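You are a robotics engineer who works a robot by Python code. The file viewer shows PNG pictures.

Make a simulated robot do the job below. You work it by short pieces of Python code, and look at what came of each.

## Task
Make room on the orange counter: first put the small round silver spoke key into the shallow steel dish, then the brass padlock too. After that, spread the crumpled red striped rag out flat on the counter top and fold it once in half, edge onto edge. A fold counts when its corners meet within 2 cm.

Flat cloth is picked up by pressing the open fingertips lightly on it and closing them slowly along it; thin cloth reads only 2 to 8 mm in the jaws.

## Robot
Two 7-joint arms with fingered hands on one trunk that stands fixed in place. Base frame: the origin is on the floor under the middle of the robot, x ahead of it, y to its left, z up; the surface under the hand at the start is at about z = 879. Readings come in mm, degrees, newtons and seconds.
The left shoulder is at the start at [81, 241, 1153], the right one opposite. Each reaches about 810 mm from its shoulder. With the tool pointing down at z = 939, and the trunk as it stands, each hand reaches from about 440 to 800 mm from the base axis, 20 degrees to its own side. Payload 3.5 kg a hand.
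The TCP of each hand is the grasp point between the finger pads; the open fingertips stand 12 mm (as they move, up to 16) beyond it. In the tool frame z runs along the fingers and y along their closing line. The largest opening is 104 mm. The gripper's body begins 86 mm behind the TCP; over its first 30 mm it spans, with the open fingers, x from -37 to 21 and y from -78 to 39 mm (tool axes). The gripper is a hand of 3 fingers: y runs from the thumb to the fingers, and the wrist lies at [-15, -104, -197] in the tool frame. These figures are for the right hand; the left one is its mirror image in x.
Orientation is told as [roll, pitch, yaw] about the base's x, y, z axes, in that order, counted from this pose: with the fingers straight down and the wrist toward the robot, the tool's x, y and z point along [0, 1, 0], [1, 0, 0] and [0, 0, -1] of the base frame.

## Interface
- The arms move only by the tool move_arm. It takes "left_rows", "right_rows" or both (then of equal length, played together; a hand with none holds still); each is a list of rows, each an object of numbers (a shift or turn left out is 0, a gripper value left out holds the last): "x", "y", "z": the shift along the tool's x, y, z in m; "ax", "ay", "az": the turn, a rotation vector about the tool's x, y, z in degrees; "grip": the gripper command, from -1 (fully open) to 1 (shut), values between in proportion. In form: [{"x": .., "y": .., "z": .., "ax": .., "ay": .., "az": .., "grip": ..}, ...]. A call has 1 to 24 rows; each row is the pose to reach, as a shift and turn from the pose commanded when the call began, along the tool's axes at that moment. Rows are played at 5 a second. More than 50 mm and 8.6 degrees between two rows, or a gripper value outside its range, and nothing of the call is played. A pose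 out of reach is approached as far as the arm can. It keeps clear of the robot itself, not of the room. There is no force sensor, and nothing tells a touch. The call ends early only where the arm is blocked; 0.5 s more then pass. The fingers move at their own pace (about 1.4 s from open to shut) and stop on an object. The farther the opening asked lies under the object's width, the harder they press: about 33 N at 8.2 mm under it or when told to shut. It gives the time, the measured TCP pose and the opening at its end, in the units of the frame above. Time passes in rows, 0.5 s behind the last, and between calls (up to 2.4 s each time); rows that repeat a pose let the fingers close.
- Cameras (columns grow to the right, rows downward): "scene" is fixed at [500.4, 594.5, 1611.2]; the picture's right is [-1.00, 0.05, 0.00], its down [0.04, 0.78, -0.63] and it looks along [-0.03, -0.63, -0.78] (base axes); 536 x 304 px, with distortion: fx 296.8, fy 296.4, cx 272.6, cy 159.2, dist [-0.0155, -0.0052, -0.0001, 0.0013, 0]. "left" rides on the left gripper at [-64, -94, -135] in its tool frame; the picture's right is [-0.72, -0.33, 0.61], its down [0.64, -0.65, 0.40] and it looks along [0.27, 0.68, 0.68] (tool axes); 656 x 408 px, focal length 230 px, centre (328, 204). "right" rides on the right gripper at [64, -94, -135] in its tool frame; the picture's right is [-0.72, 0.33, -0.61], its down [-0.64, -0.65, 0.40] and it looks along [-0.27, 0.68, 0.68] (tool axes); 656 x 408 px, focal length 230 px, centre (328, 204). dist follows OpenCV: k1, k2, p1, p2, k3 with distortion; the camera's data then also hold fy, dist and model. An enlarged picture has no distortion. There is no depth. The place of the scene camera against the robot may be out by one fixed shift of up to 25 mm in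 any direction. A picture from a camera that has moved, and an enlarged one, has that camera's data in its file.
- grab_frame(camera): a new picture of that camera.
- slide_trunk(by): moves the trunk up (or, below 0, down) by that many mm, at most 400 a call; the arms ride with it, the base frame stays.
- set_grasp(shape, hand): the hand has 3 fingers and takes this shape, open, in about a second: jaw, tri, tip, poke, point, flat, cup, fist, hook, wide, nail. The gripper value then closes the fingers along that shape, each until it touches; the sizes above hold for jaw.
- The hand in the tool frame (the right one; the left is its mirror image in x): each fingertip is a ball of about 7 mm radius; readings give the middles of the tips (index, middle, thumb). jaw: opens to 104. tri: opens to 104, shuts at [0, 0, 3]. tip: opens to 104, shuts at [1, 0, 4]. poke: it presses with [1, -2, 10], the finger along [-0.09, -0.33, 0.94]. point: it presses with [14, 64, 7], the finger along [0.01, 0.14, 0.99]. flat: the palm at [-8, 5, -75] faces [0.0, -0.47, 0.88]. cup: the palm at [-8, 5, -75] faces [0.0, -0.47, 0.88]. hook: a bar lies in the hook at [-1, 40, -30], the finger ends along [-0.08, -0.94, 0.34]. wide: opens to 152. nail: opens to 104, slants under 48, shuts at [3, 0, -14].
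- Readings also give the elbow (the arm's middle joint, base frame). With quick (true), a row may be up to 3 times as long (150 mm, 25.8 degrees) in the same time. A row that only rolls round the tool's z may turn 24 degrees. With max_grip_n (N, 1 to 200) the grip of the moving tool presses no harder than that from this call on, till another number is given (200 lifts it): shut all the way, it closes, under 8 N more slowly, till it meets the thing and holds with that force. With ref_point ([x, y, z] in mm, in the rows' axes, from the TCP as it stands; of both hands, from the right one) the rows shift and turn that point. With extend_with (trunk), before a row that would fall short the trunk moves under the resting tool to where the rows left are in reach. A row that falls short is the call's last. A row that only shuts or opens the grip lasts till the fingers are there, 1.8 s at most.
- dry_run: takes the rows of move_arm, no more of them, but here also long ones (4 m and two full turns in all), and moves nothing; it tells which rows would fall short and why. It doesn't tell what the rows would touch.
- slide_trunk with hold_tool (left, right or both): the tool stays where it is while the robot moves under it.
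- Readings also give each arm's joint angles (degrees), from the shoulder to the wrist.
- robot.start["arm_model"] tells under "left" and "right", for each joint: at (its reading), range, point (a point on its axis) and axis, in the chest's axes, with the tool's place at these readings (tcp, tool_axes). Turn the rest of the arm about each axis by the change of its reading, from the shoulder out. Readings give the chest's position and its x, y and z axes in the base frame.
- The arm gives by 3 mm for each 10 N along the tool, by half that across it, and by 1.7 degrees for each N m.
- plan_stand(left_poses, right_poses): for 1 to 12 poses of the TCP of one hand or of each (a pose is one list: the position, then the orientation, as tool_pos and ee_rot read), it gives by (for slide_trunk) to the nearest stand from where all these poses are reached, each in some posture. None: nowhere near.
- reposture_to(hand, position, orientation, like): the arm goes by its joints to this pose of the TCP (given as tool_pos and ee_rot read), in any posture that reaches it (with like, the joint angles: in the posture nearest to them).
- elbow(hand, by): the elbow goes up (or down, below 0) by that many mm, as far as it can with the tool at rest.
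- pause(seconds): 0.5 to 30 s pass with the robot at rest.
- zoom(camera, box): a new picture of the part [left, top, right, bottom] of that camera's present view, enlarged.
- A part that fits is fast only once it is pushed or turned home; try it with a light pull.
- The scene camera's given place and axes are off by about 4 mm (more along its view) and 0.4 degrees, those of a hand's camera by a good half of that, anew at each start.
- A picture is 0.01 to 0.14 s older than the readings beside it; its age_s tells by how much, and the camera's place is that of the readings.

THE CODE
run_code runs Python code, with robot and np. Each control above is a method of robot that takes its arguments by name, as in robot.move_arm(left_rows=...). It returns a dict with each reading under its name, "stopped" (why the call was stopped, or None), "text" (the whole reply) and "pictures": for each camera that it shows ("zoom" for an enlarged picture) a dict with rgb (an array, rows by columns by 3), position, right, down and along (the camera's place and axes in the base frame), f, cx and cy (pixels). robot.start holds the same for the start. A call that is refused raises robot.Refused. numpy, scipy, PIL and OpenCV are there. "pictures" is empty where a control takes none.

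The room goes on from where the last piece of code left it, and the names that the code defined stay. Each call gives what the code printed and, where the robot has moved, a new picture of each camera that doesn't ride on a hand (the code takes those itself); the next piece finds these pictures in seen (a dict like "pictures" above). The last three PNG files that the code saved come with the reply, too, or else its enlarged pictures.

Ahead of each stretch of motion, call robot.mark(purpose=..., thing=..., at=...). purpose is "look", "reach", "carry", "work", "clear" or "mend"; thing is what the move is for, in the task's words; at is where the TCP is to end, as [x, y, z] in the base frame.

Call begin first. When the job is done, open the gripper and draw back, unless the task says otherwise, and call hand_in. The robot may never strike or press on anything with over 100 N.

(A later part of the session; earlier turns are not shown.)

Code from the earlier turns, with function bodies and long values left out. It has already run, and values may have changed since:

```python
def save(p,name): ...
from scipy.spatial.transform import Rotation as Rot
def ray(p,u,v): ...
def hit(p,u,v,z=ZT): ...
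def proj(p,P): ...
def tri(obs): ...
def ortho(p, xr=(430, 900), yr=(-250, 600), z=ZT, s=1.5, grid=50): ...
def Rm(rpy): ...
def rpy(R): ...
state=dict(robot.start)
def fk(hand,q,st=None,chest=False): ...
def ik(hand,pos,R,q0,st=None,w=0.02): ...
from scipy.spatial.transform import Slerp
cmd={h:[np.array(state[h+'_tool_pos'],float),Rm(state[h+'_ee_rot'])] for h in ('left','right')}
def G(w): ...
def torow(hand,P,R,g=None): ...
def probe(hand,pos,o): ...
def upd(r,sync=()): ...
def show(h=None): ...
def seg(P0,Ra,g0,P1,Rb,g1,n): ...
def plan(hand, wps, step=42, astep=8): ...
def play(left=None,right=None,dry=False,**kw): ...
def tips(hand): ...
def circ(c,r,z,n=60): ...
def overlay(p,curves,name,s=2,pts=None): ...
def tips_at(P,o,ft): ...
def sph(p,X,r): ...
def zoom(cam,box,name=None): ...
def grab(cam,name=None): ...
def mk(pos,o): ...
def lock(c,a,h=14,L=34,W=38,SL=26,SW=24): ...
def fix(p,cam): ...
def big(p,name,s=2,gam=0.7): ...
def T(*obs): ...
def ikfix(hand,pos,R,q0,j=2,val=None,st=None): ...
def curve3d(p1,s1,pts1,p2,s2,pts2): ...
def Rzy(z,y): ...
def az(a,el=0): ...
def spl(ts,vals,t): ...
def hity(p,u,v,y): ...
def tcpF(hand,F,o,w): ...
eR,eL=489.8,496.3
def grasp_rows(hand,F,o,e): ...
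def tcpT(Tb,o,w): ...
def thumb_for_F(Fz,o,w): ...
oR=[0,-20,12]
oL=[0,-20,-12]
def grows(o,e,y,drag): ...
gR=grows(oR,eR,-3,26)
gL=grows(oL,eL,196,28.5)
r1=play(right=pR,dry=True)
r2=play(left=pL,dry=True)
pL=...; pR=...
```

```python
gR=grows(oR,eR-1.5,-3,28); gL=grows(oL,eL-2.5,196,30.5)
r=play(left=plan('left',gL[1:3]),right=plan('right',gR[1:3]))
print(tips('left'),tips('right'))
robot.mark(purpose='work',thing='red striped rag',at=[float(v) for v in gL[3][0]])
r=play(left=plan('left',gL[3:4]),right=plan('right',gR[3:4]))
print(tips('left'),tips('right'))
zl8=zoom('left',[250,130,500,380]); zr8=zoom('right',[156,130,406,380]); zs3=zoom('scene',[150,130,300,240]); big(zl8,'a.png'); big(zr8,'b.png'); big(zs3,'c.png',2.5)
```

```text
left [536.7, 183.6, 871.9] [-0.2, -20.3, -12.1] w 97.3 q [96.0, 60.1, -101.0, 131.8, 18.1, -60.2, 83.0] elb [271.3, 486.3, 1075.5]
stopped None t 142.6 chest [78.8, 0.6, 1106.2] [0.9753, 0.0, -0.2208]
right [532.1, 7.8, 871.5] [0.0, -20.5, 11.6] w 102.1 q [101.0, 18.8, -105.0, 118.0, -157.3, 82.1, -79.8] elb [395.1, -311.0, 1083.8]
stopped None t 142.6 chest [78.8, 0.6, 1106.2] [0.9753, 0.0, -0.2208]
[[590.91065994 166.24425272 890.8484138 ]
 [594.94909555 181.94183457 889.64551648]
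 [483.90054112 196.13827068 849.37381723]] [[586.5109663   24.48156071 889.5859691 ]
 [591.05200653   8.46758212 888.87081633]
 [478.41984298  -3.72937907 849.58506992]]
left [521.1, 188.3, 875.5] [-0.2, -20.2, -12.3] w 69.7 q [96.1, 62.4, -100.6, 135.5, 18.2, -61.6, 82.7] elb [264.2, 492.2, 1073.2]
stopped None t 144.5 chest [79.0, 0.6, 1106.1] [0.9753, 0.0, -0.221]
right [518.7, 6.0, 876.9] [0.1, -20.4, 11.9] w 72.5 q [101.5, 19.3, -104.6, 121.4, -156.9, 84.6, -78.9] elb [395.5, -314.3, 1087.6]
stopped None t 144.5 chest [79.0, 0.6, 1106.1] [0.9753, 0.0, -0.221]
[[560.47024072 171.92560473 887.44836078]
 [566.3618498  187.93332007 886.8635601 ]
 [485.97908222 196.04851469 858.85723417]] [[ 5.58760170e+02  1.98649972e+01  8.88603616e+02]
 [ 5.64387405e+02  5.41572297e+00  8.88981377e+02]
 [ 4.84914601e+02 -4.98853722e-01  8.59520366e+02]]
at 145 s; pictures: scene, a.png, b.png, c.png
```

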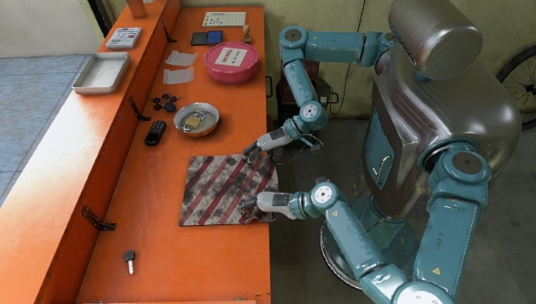

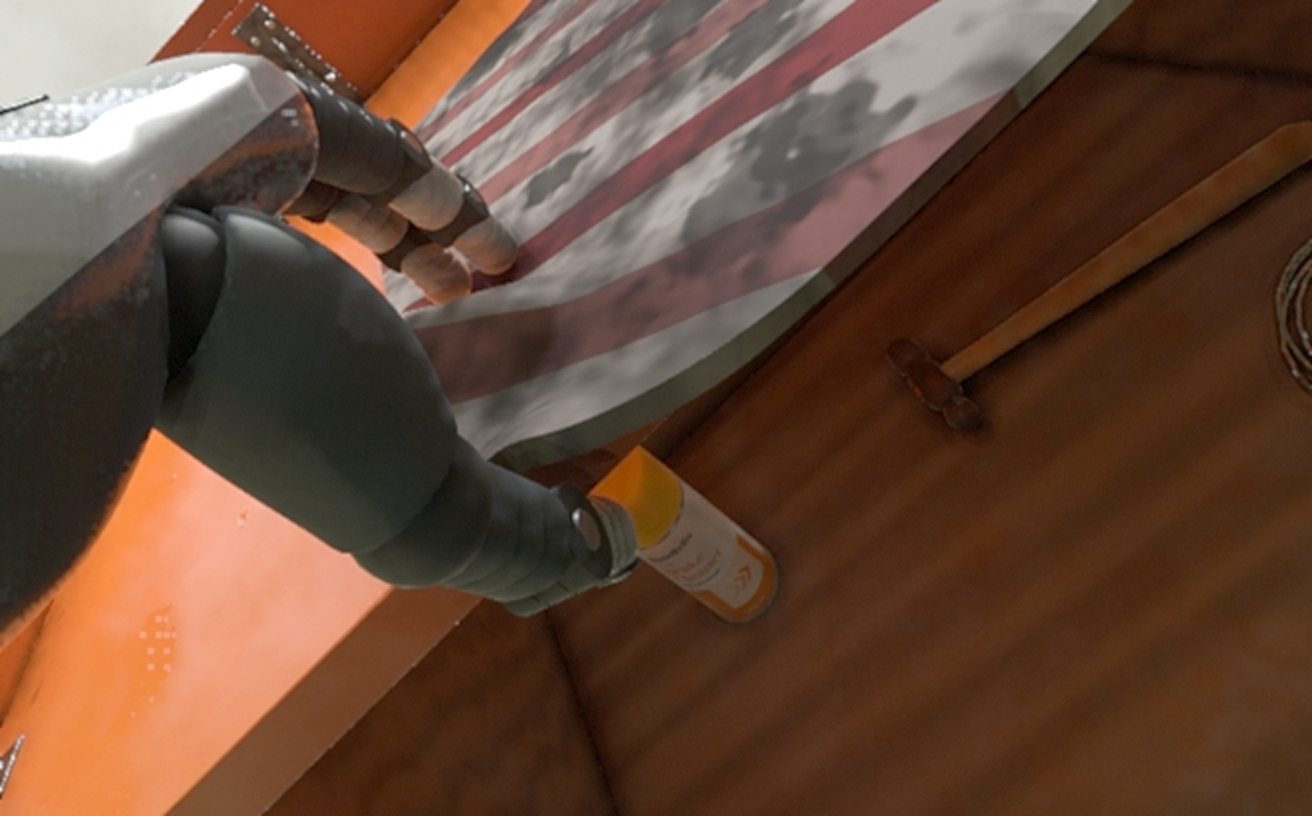

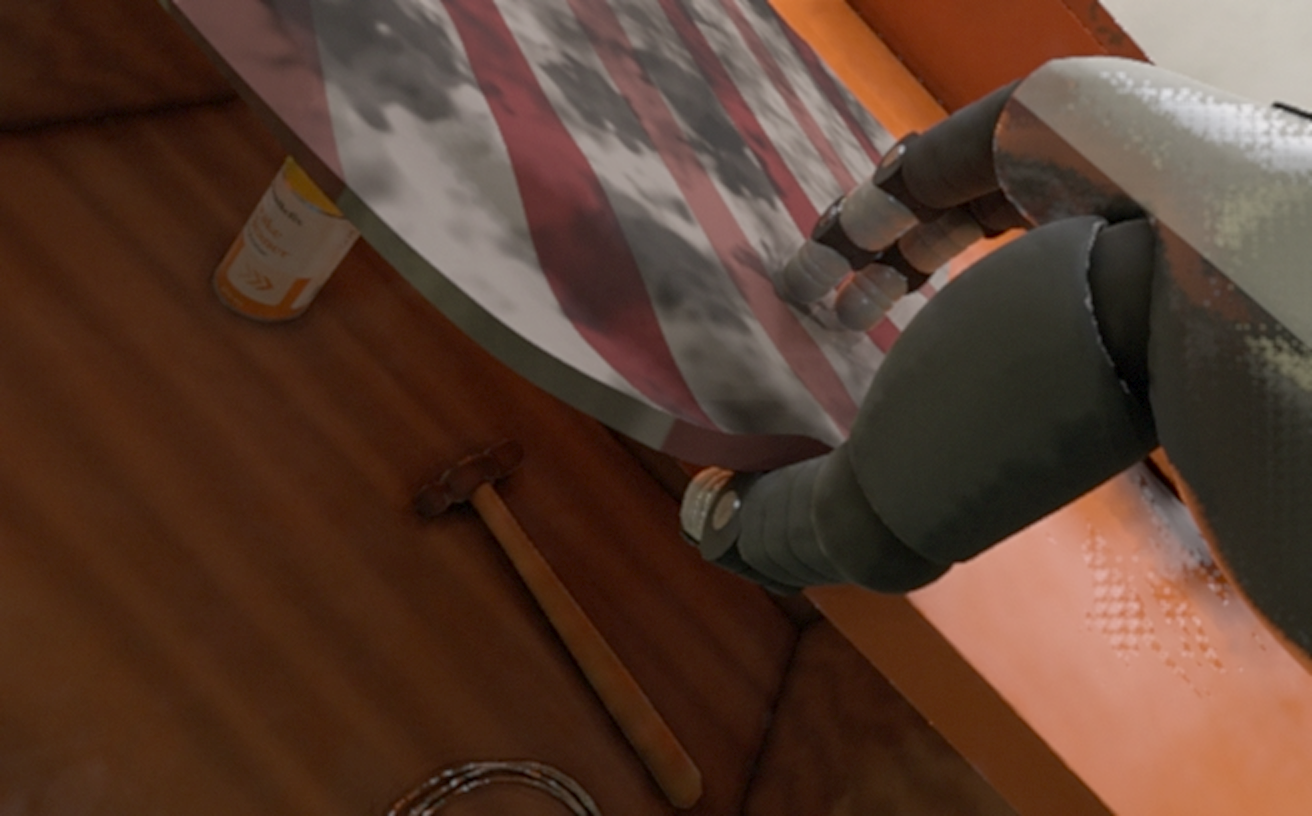

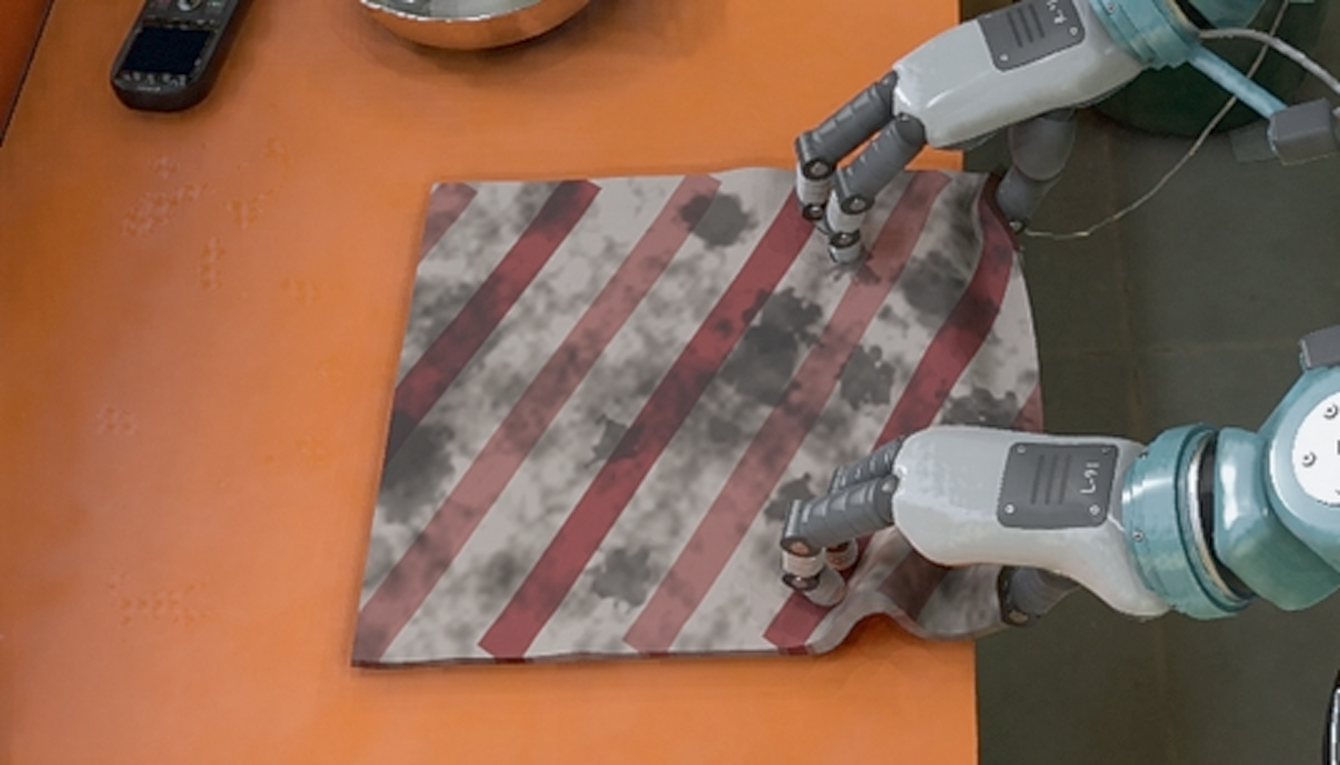

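```python
pL=plan('left',[(tcpT([481,198,870],oL,72),oL,72,1),(tcpT([476,199,886],oL,66),oL,66,2)])
pR=plan('right',[(tcpT([478,-1,870],oR,75),oR,75,1),(tcpT([471,-1,886],oR,66),oR,66,2)])
r=play(left=pL,right=pR,dry=True)
if 'every row' in r['text']:
    r=play(left=pL,right=pR)
    print(tips('left'),tips('right'))
    zl8=zoom('left',[250,130,500,380]); zr8=zoom('right',[156,130,406,380]); zs3=zoom('scene',[220,135,310,240]); big(zl8,'a.png'); big(zr8,'b.png'); big(zs3,'c.png',2.5)
```

```text
DRY 3 every row is in reach
left fingertips at the last pose, as now bent (base frame): [[542.0, 180.0, 910.0], [547.0, 196.0, 912.0], [485.0, 197.0, 890.0]]
right fingertips at the last pose, as now bent (base frame): [[538.0, 19.0, 910.0], [543.0, 3.0, 912.0], [480.0, 2.0, 889.0]]
left [511.5, 190.9, 901.7] [-0.1, -19.8, -12.0] w 64.0 q [101.4, 64.7, -100.4, 139.0, 24.3, -63.3, 81.0] elb [253.3, 500.4, 1092.2]
stopped None t 146.1 chest [80.2, 0.0, 1106.1] [0.9751, 0.0, -0.2219]
right [507.2, 6.3, 903.3] [0.0, -20.0, 11.7] w 66.4 q [104.4, 19.2, -101.7, 124.3, -152.2, 87.6, -79.6] elb [391.7, -312.5, 1103.1]
stopped None t 146.1 chest [80.2, 0.0, 1106.1] [0.9751, 0.0, -0.2219]
[[548.39935121 177.01839847 911.81182572]
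 [551.73642049 194.7124342  912.37313504]
 [474.73893701 198.60621829 884.98927148]] [[544.50724794  20.35751149 913.80312438]
 [547.35524531   3.99508391 912.3334731 ]
 [470.40378651  -1.11588588 886.55206552]]
at 146 s; pictures: scene, a.png, b.png, c.png
```

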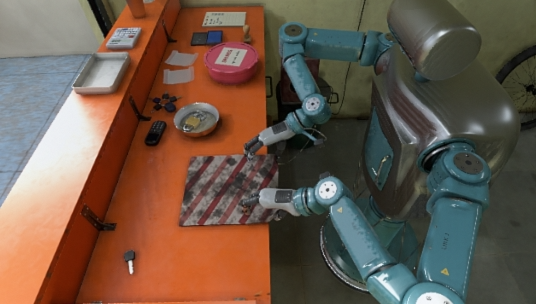

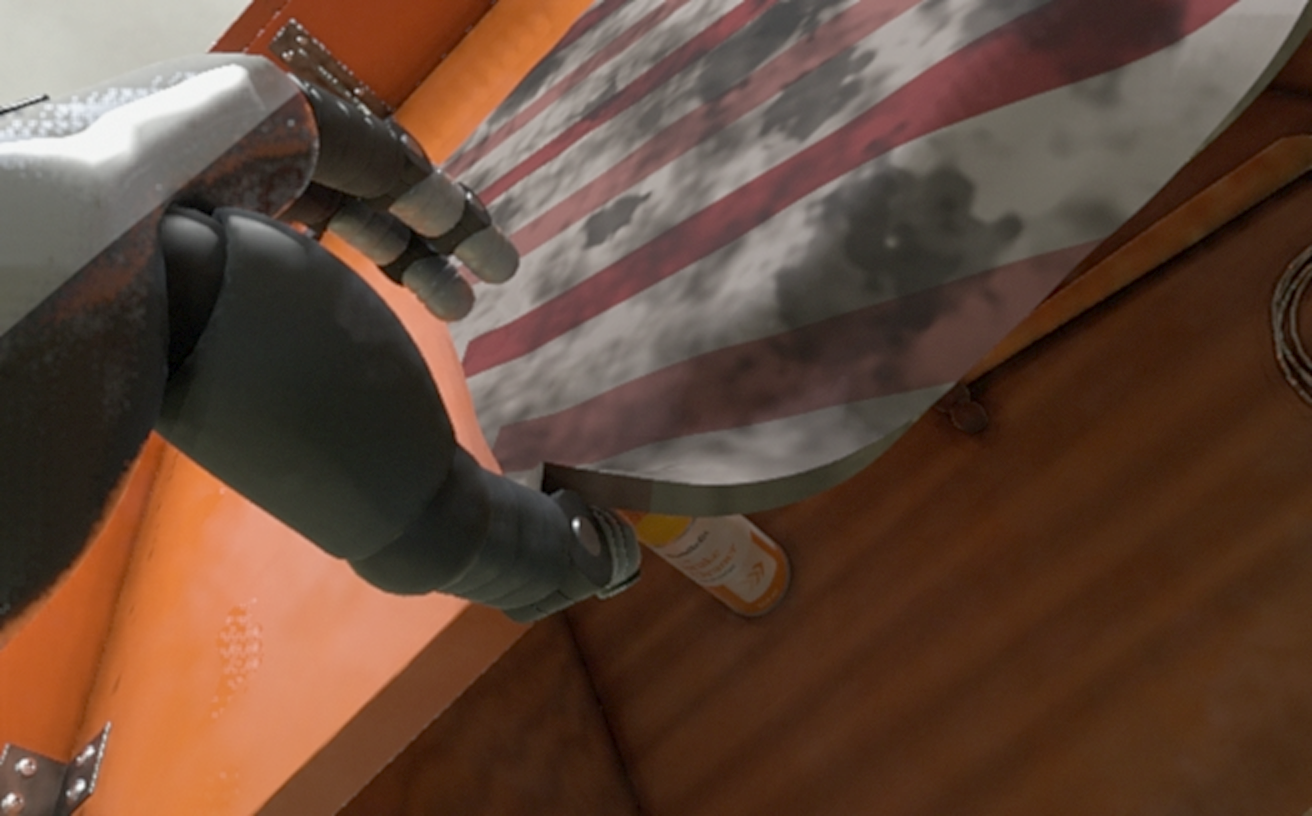

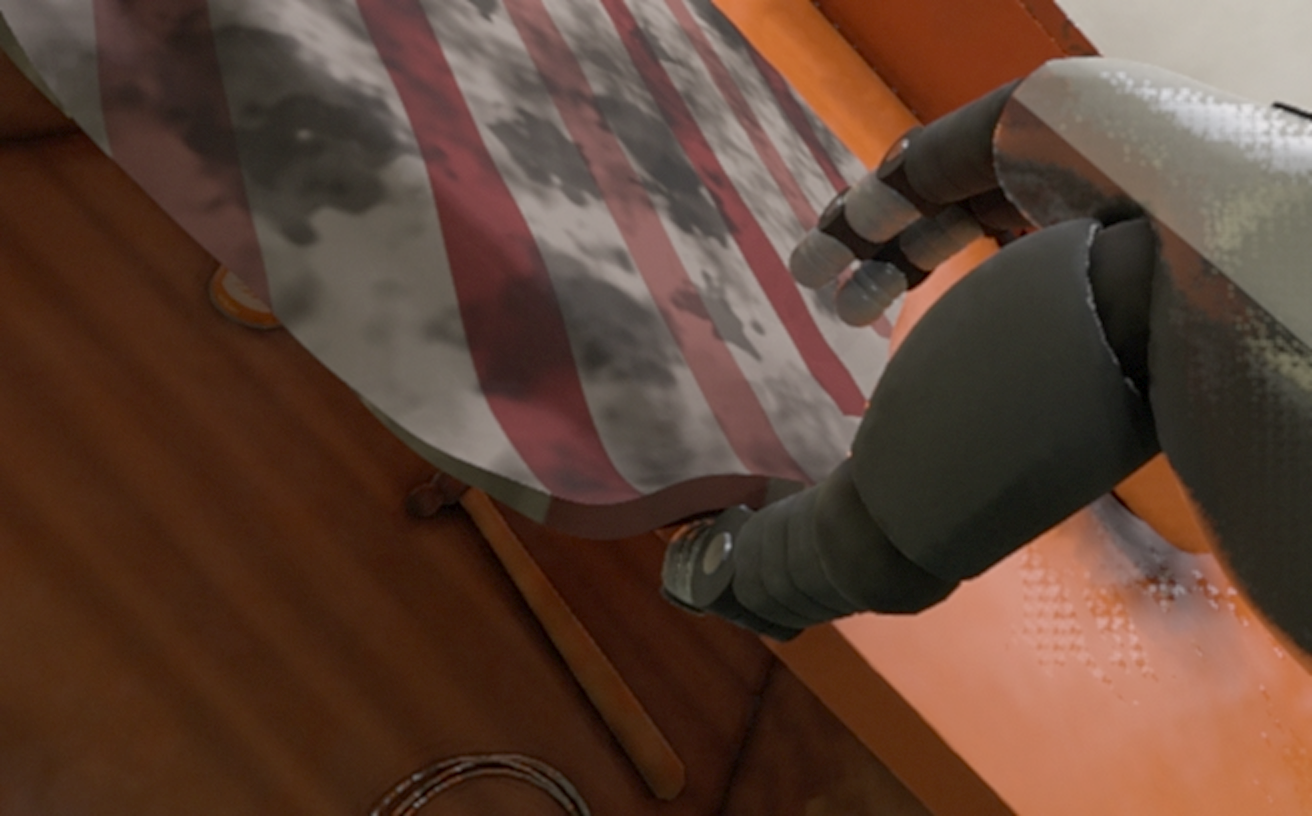

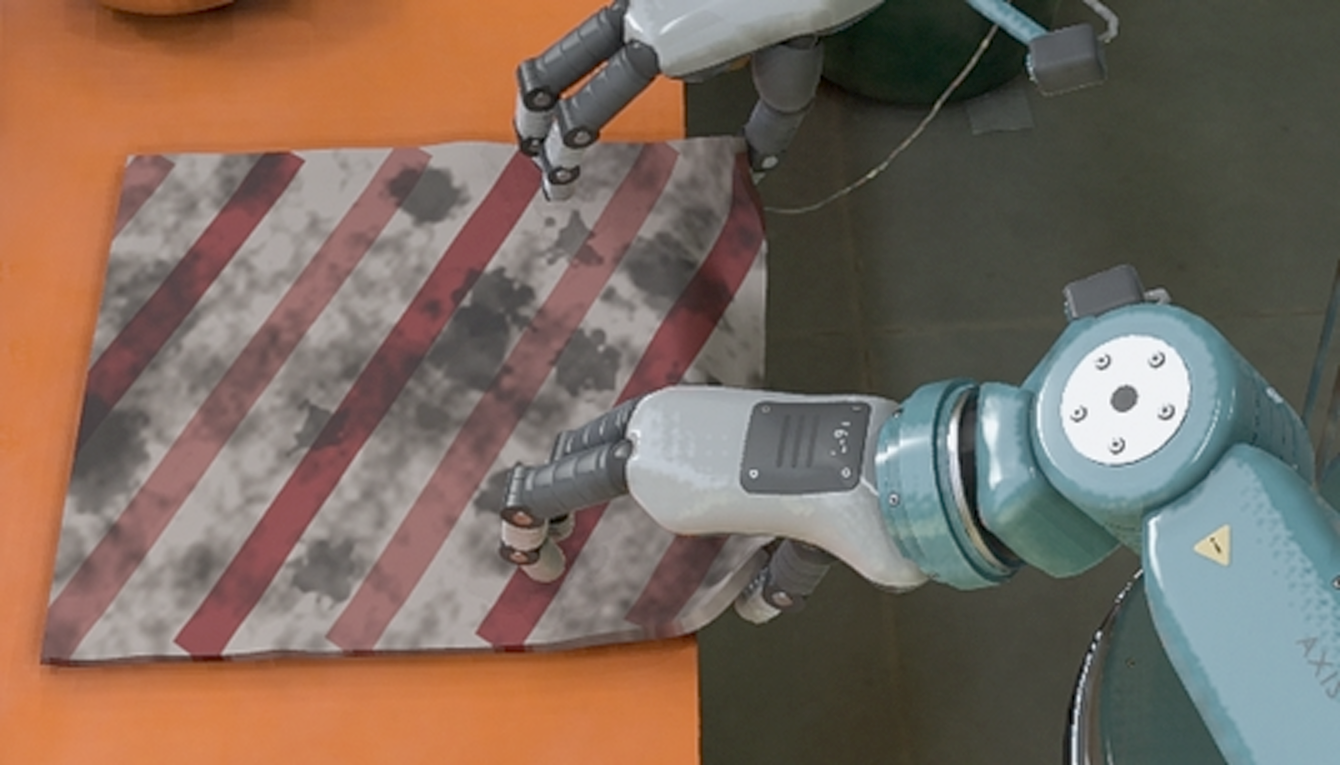

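```python
print('L tip',T((zl8,2,545,463),(zs3,2.5,778,539)))
print('R tip',T((zr8,2,806,483),(zs3,2.5,745,137)))
print('L pale end',T((zl8,2,499,427),(zs3,2.5,625,618)),'R pale end',T((zr8,2,812,483),(zs3,2.5,679,152)))
print('far',hit(zs3,127/2.5,156/2.5,885),hit(zs3,41/2.5,660/2.5,885))
zs5=zoom('scene',[255,200,295,232]); big(zs5,'a.png',2.5)
overlay(zs5,[sph(zs5,t,7.5) for t in tips('left')],'b.png')
```

```text
L tip (array([468.1, 191.1, 913.8]), array([1.1, 1.1]))
R tip (array([4.685e+02, 5.000e-01, 9.171e+02]), array([2.1, 2.1]))
L pale end (array([524.6, 207.7, 888.8]), array([0.2, 0.2])) R pale end (array([496.2, -10.6, 897. ]), array([2.9, 2.9]))
far [735.07998019 -27.48239075 885.        ] [737.59200749 211.2945033  885.        ]
at 146 s; pictures: a.png, b.png
```

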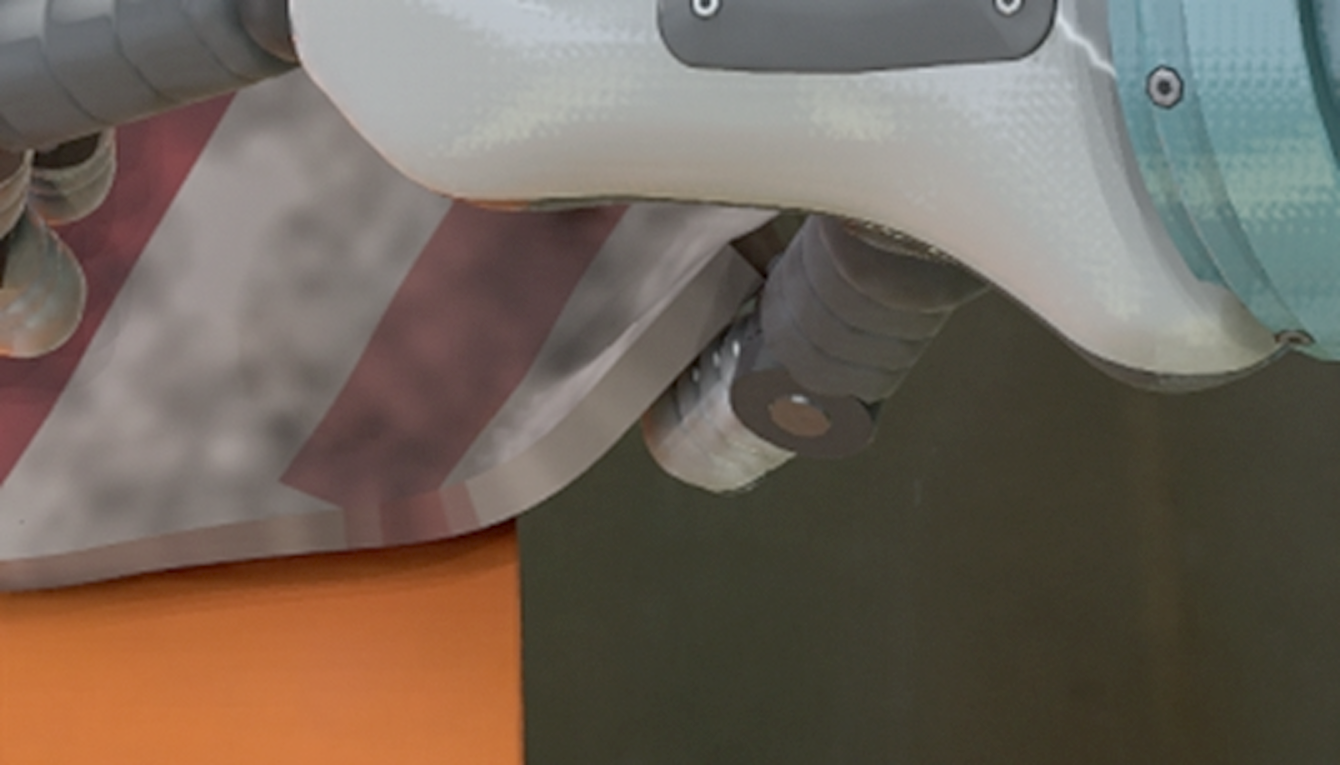

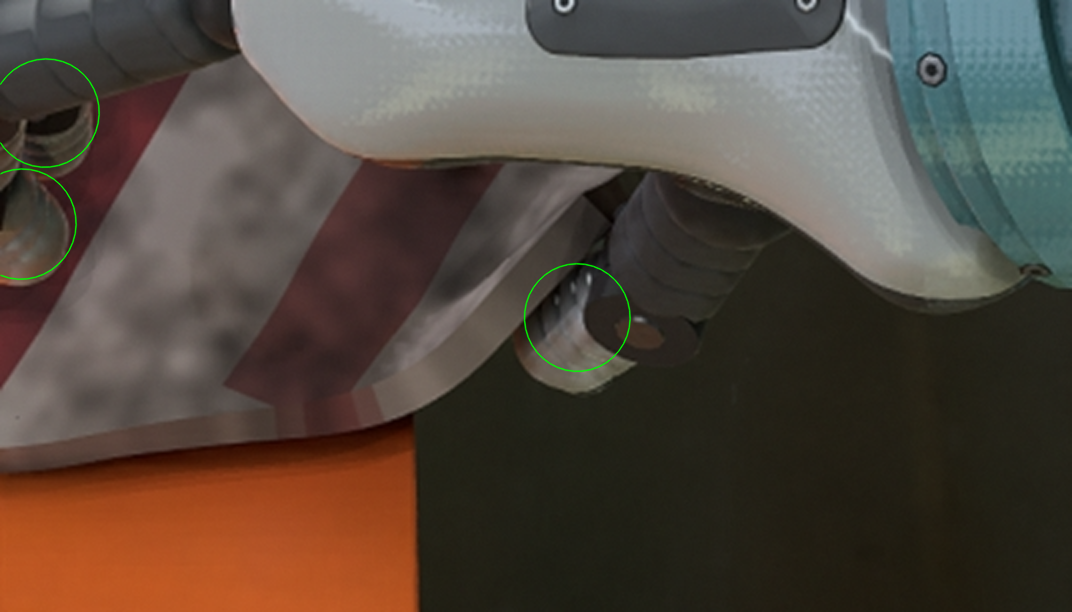

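```python
def closing(hand,T0,T1,o0,o1,w0,n=7):
    out=[]
    for i in range(1,n+1):
        f=i/n; w=w0*(1-f); g=min(1,f*1.6)
        o=np.array(o0)+(np.array(o1)-np.array(o0))*f; Tb=np.array(T0)+(np.array(T1)-np.array(T0))*g
        out.append((tcpT(Tb,o,w),Rm(o),G(w)))
    return out+[out[-1]]*2
pL=closing('left',[476,199,886],[474,190,887],oL,[0,-10,-14],66)
pR=closing('right',[471,-1,886],[471.5,5.5,888.5],oR,[0,-10,14],66)
r=play(left=pL,right=pR,dry=True)
if 'every row' in r['text']:
    r=play(left=pL,right=pR,max_grip_n=200)
    print(state['left_fingertips'],state['right_fingertips'])
    zl8=zoom('left',[250,150,450,350]); zr8=zoom('right',[206,150,406,350]); zs3=zoom('scene',[220,135,310,240]); big(zl8,'a.png'); big(zr8,'b.png'); big(zs3,'c.png',2.5)
```

```text
DRY 9 every row is in reach
left fingertips at the last pose, as now bent (base frame): [[517.0, 174.0, 894.0], [521.0, 190.0, 895.0], [441.0, 199.0, 882.0]]
right fingertips at the last pose, as now bent (base frame): [[516.0, 22.0, 896.0], [520.0, 6.0, 896.0], [440.0, -2.0, 883.0]]
left [479.1, 189.6, 891.6] [-0.4, -9.8, -14.0] w 0.0 q [104.3, 64.2, -99.9, 139.9, 38.9, -65.2, 74.7] elb [255.0, 498.3, 1100.8]
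stopped None t 148.5 chest [80.0, 0.0, 1106.2] [0.9751, 0.0, -0.2217]
right [478.3, 6.6, 894.2] [0.0, -10.2, 13.9] w 0.0 q [104.8, 19.5, -98.6, 124.7, -140.3, 85.8, -83.6] elb [393.1, -313.9, 1103.7]
stopped None t 148.5 chest [80.0, 0.0, 1106.2] [0.9751, 0.0, -0.2217]
[[-6.9, 5.3, 5.4], [11.3, 5.0, 5.4], [0.0, -9.7, 5.3]] [[7.2, 4.2, 4.0], [-10.8, 2.5, 3.9], [-0.6, -9.6, 4.2]]
at 149 s; pictures: scene, a.png, b.png, c.png
```

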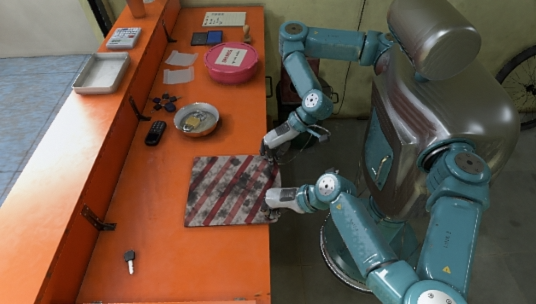

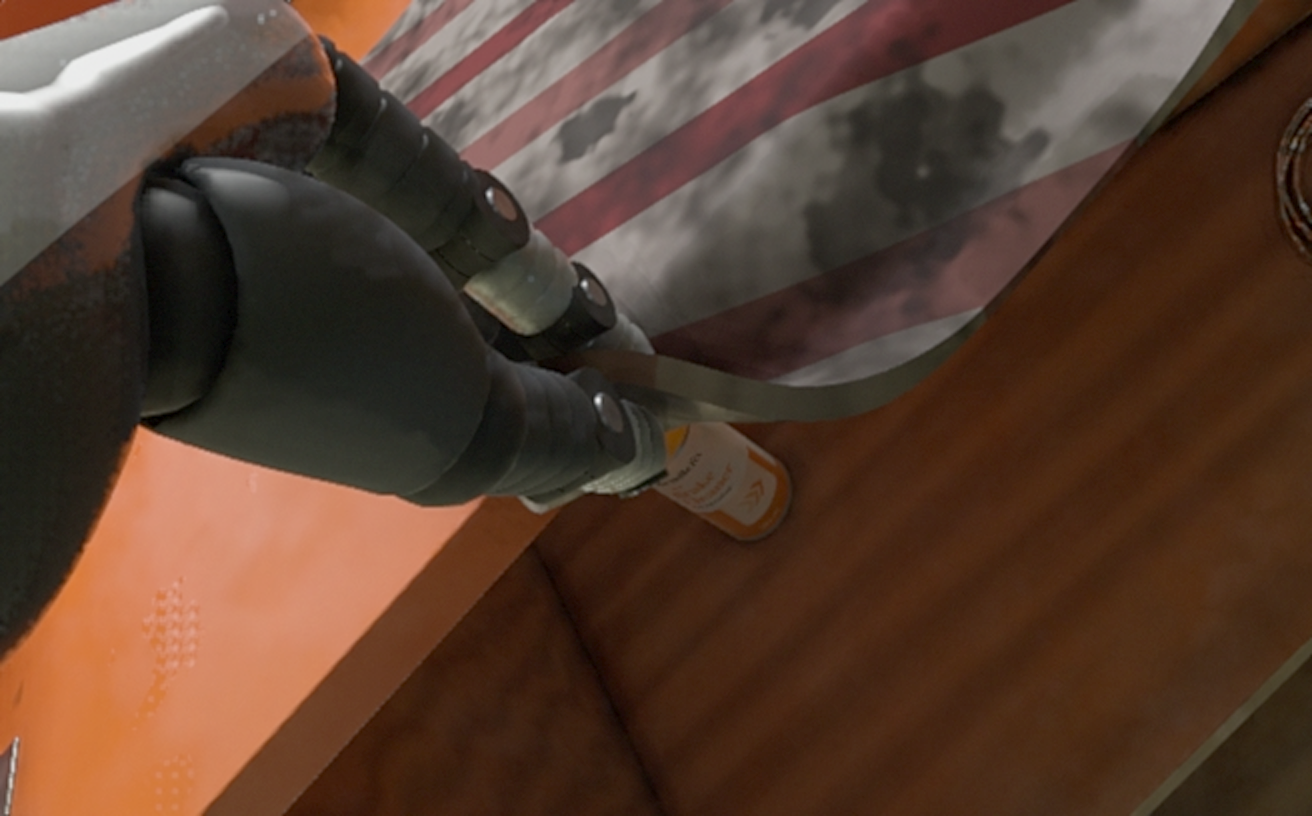

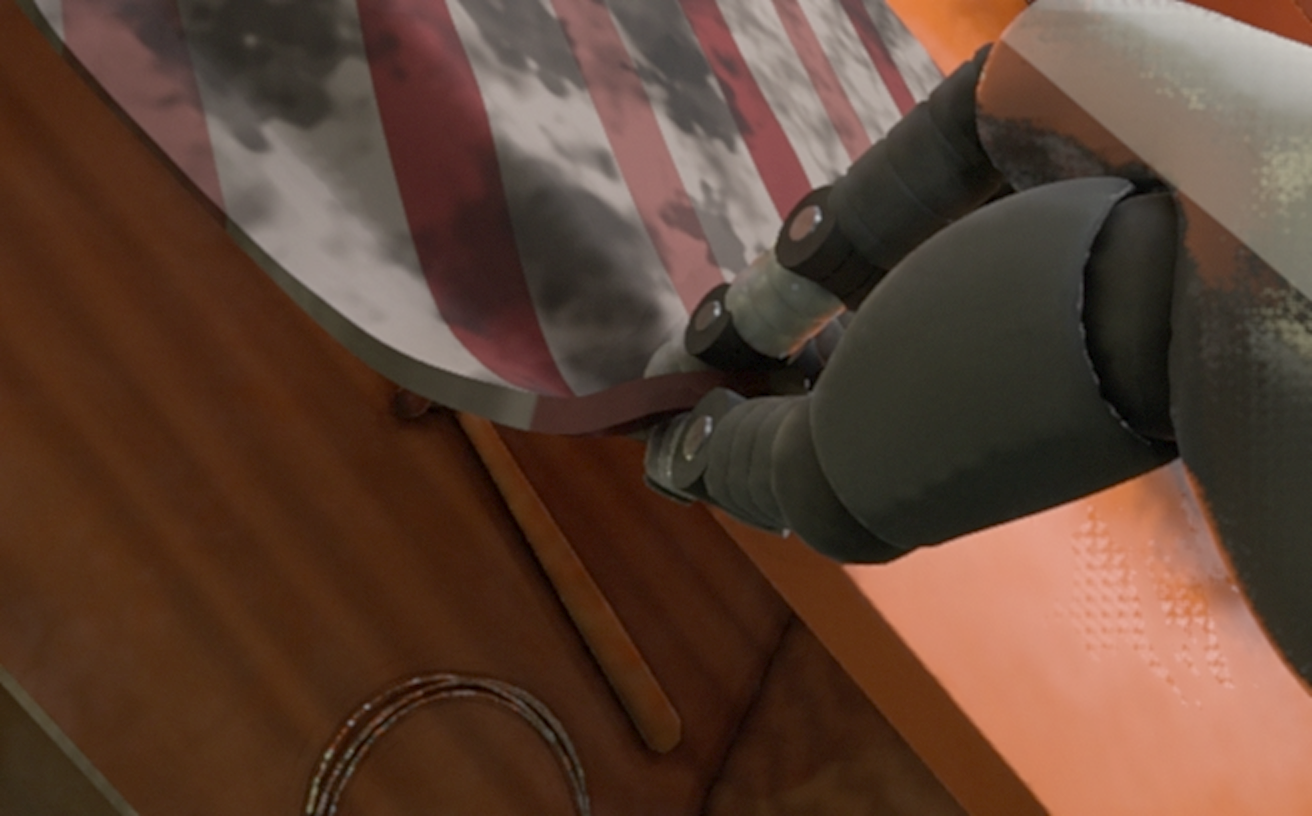

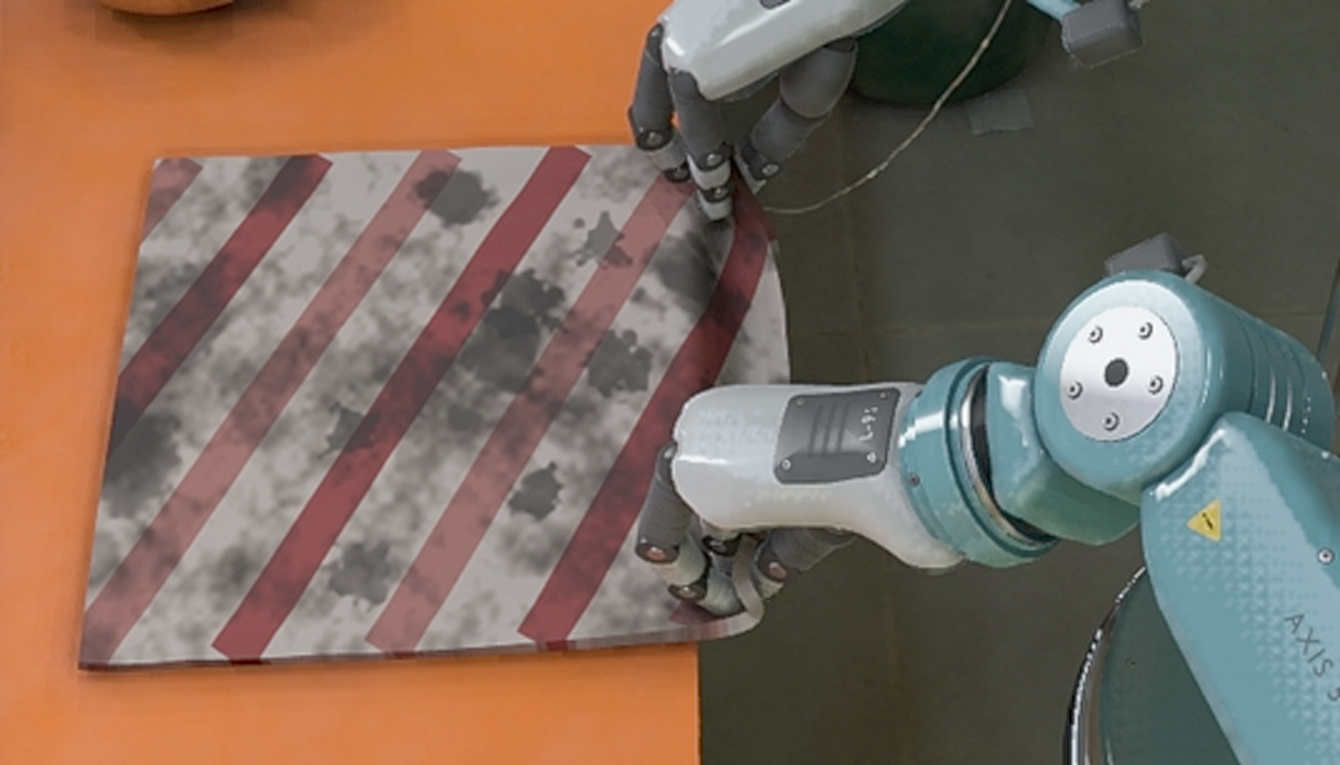

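```python
print('far',hit(zs3,155/2.5,159/2.5,885),hit(zs3,80/2.5,664/2.5,885))
ts=[0,0.12,0.3,0.48,0.65,0.83,1]
X=[478.5,489,515,550,590,627,656]; Z=[893,920,956,985,994,974,944]
n=13; t=np.arange(1,n+1)/n
pL=[];pR=[]
for f in t:
    x=float(spl(ts,X,f)); z=float(spl(ts,Z,f))
    pL.append((np.array([x+1,189.6+(188-189.6)*f,z]),Rm([0,-10+13*f,-14+11*f]),1.))
    pR.append((np.array([x,6.6+(1-6.6)*f,z]),Rm([0,-10+13*f,14-11*f]),1.))
endL=(np.array([688,188,905.]),Rm([0,5,0]),1.); endR=(np.array([686,1,905.]),Rm([0,5,0]),1.)
r=play(left=pL+[endL],right=pR+[endR],dry=True)
if 'every row' in r['text']:
    robot.mark(purpose='work',thing='red striped rag',at=[688,188,905])
    r=play(left=pL,right=pR)
    print(state['left_fingertips'],state['right_fingertips'])
    pl=grab('left'); pr=grab('right'); zs3=zoom('scene',[150,120,300,240]); big(pl,'a.png'); big(pr,'b.png'); big(zs3,'c.png',2.5)
```

```text
far [722.74617769 -25.12446828 885.        ] [723.1796421  213.66220213 885.        ]
DRY 14 every row is in reach
left fingertips at the last pose, as now bent (base frame): [[691.0, 182.0, 900.0], [690.0, 199.0, 901.0], [679.0, 188.0, 902.0]]
right fingertips at the last pose, as now bent (base frame): [[688.0, 7.0, 902.0], [687.0, -11.0, 903.0], [678.0, 0.0, 904.0]]
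left [656.8, 189.5, 944.1] [-0.3, 3.1, -3.1] w 0.0 q [112.4, 36.6, -95.9, 84.8, 72.6, -66.9, 49.9] elb [357.5, 396.4, 1141.9]
stopped None t 152.2 chest [79.6, 1.2, 1104.6] [0.975, -0.0001, -0.2223]
right [656.4, 0.8, 944.6] [0.1, 2.7, 2.8] w 0.0 q [108.5, 6.8, -89.8, 67.4, -114.7, 75.0, -118.8] elb [398.2, -247.4, 1127.7]
stopped None t 152.2 chest [79.6, 1.2, 1104.6] [0.975, -0.0001, -0.2223]
[[-7.2, 4.5, 4.0], [9.6, 3.3, 4.2], [-0.9, -8.1, 3.6]] [[6.4, 2.7, 4.9], [-9.8, 1.2, 3.0], [-0.4, -8.2, 3.2]]
at 153 s; pictures: scene, a.png, b.png, c.png
```

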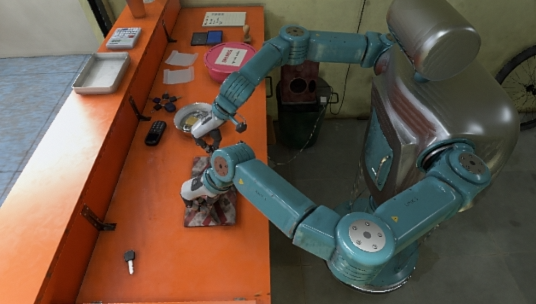

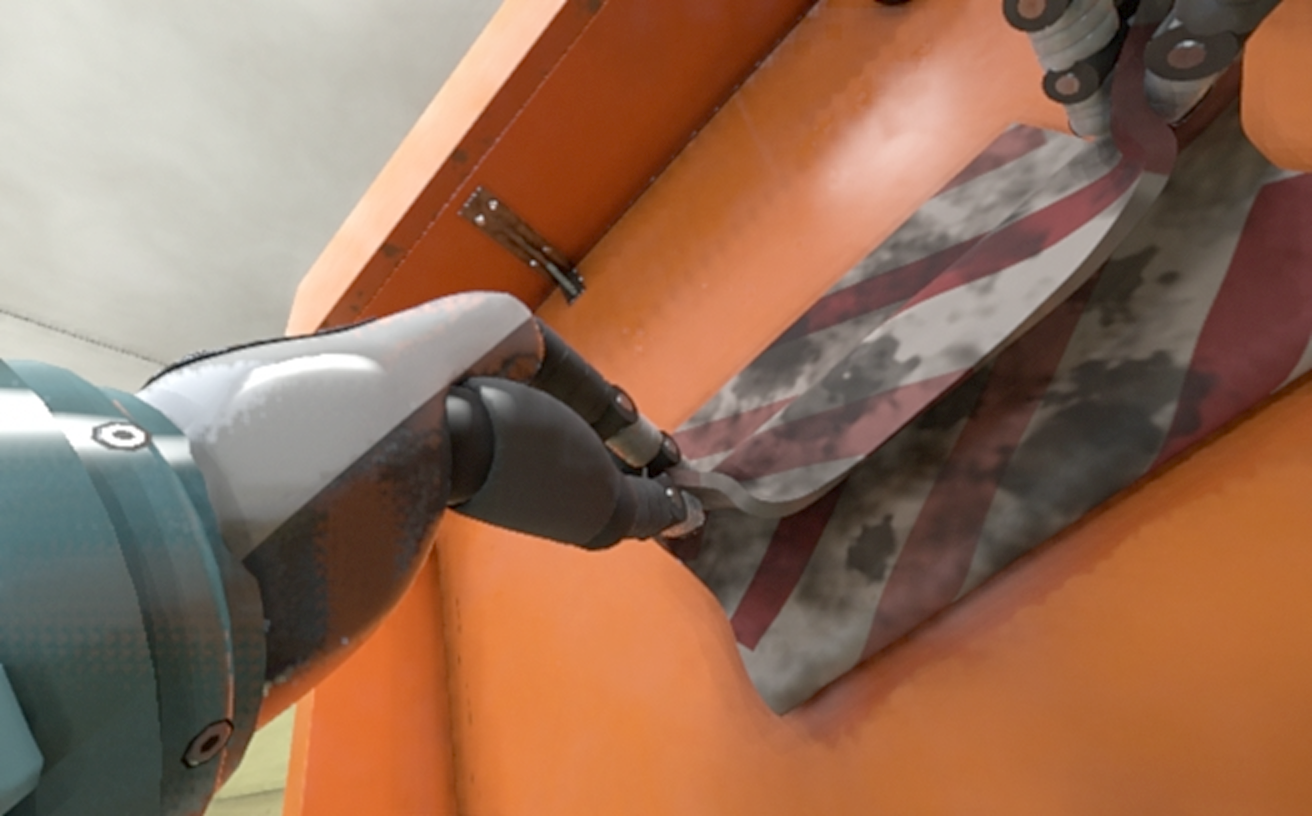

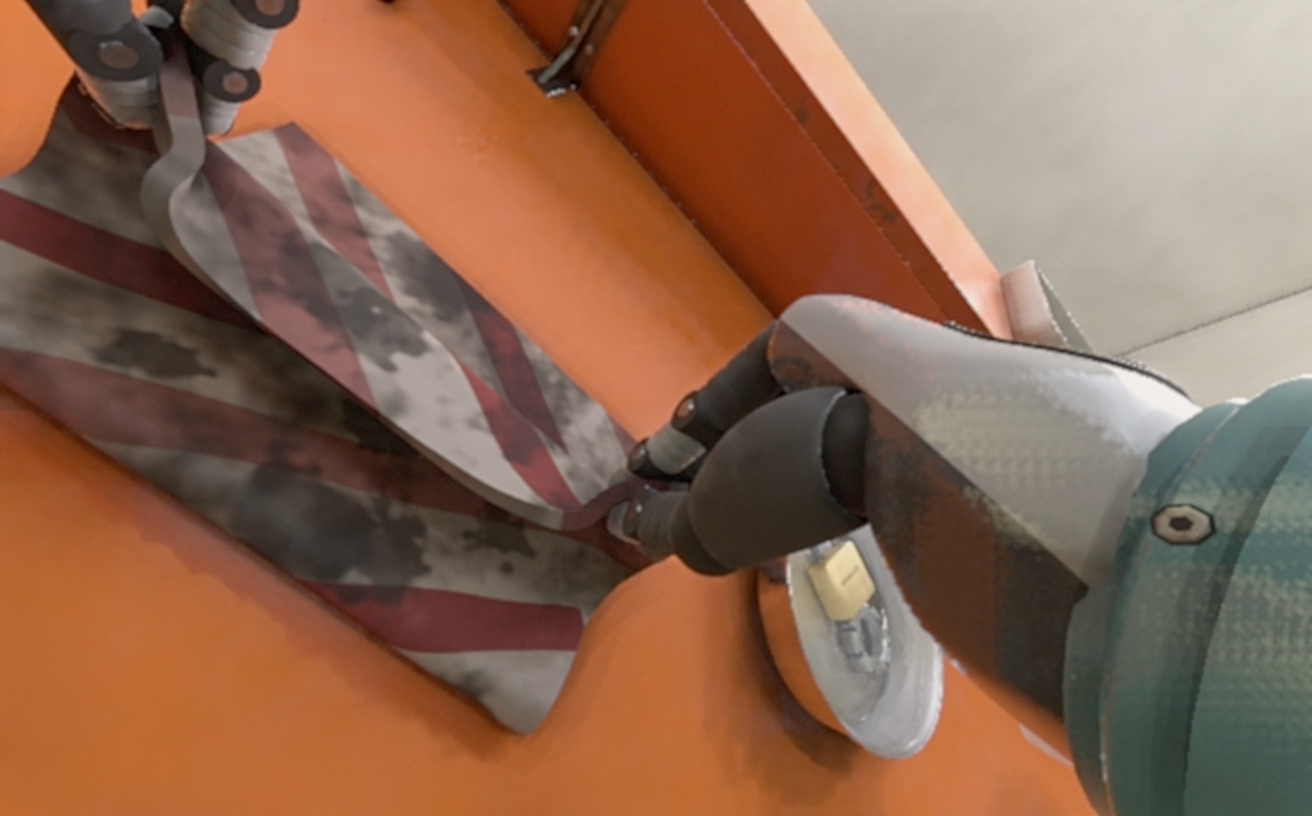

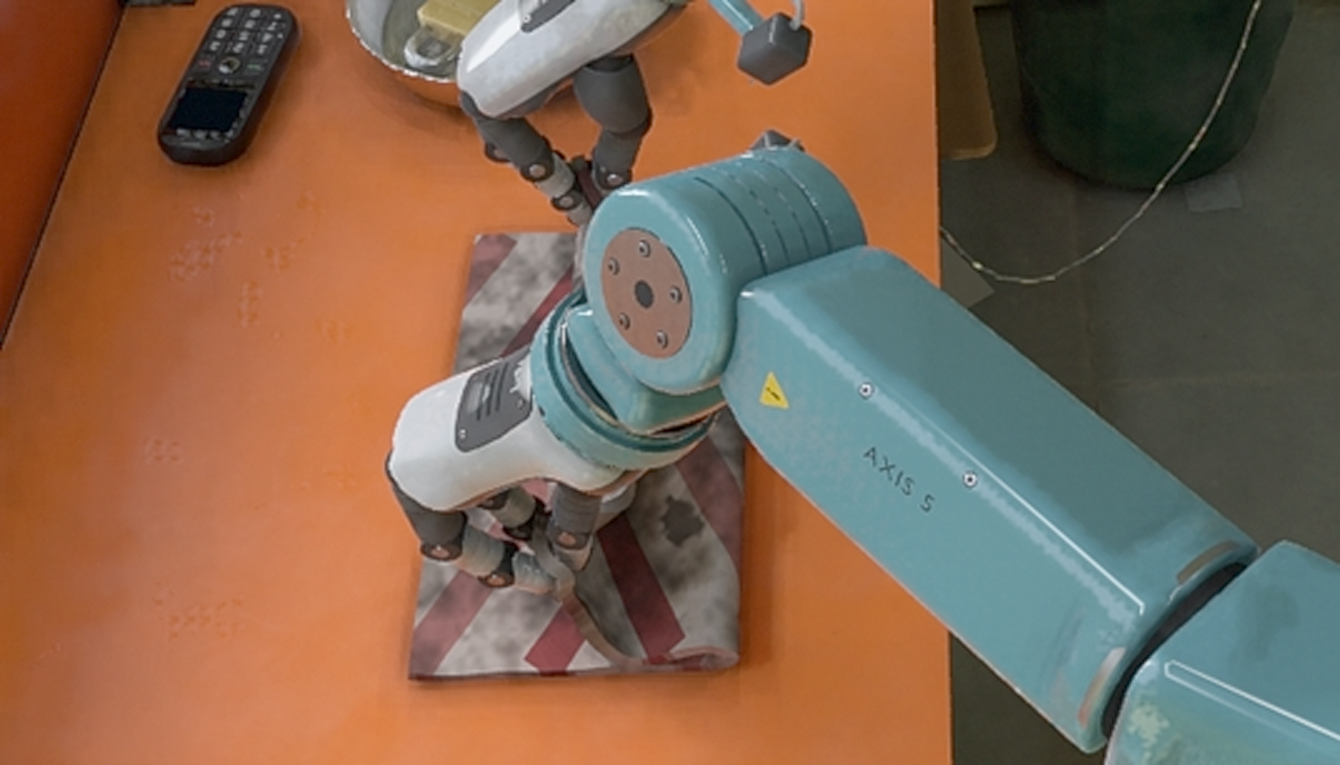

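```python
print('hem1',T((pl,2,870,452),(pr,2,258,320)))
print('hem2',T((pl,2,968,368),(pr,2,376,408)))
print('hem3',T((pl,2,1142,172),(pr,2,563,512)))
print('spot',T((pl,2,848,376),(pr,2,378,312)))
print('ridge dark',T((pl,2,905,308),(pr,2,458,362)))
print('far',hit(zs3,476/2.5,235/2.5,885),hit(zs3,409/2.5,674/2.5,885),hit(pl,1018/2,124/2,885),hit(pr,293/2,122/2,885))
print('fold',hit(zs3,738/2.5,660/2.5,890),hit(pl,782/2,714/2,890),hit(pr,526/2,734/2,890))
zl8=zoom('left',[300,0,656,300]); zr8=zoom('right',[0,0,356,300]); big(zl8,'a.png'); big(zr8,'b.png')
zs5=zoom('scene',[190,190,245,235]); big(zs5,'c.png',2.5)
```

```text
hem1 (array([626.5, 125.4, 929.1]), array([0.6, 0.6]))
hem2 (array([628.4,  86.2, 927.4]), array([0.6, 0.6]))
hem3 (array([638.5,  17.8, 933.4]), array([0.5, 0.5]))
spot (array([656.7, 111.4, 923.6]), array([0.2, 0.2]))
ridge dark (array([661.2,  81. , 925.7]), array([0.2, 0.2]))
far [722.78010577 -24.91402475 885.        ] [723.95833028 213.08716154 885.        ] [719.94924631 -24.85373582 885.        ] [724.12053637 212.81979846 885.        ]
fold [586.36532868 216.63292544 890.        ] [586.4178146  214.09113089 890.        ] [582.64251992 -28.72636631 890.        ]
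at 154 s; pictures: a.png, b.png, c.png
```

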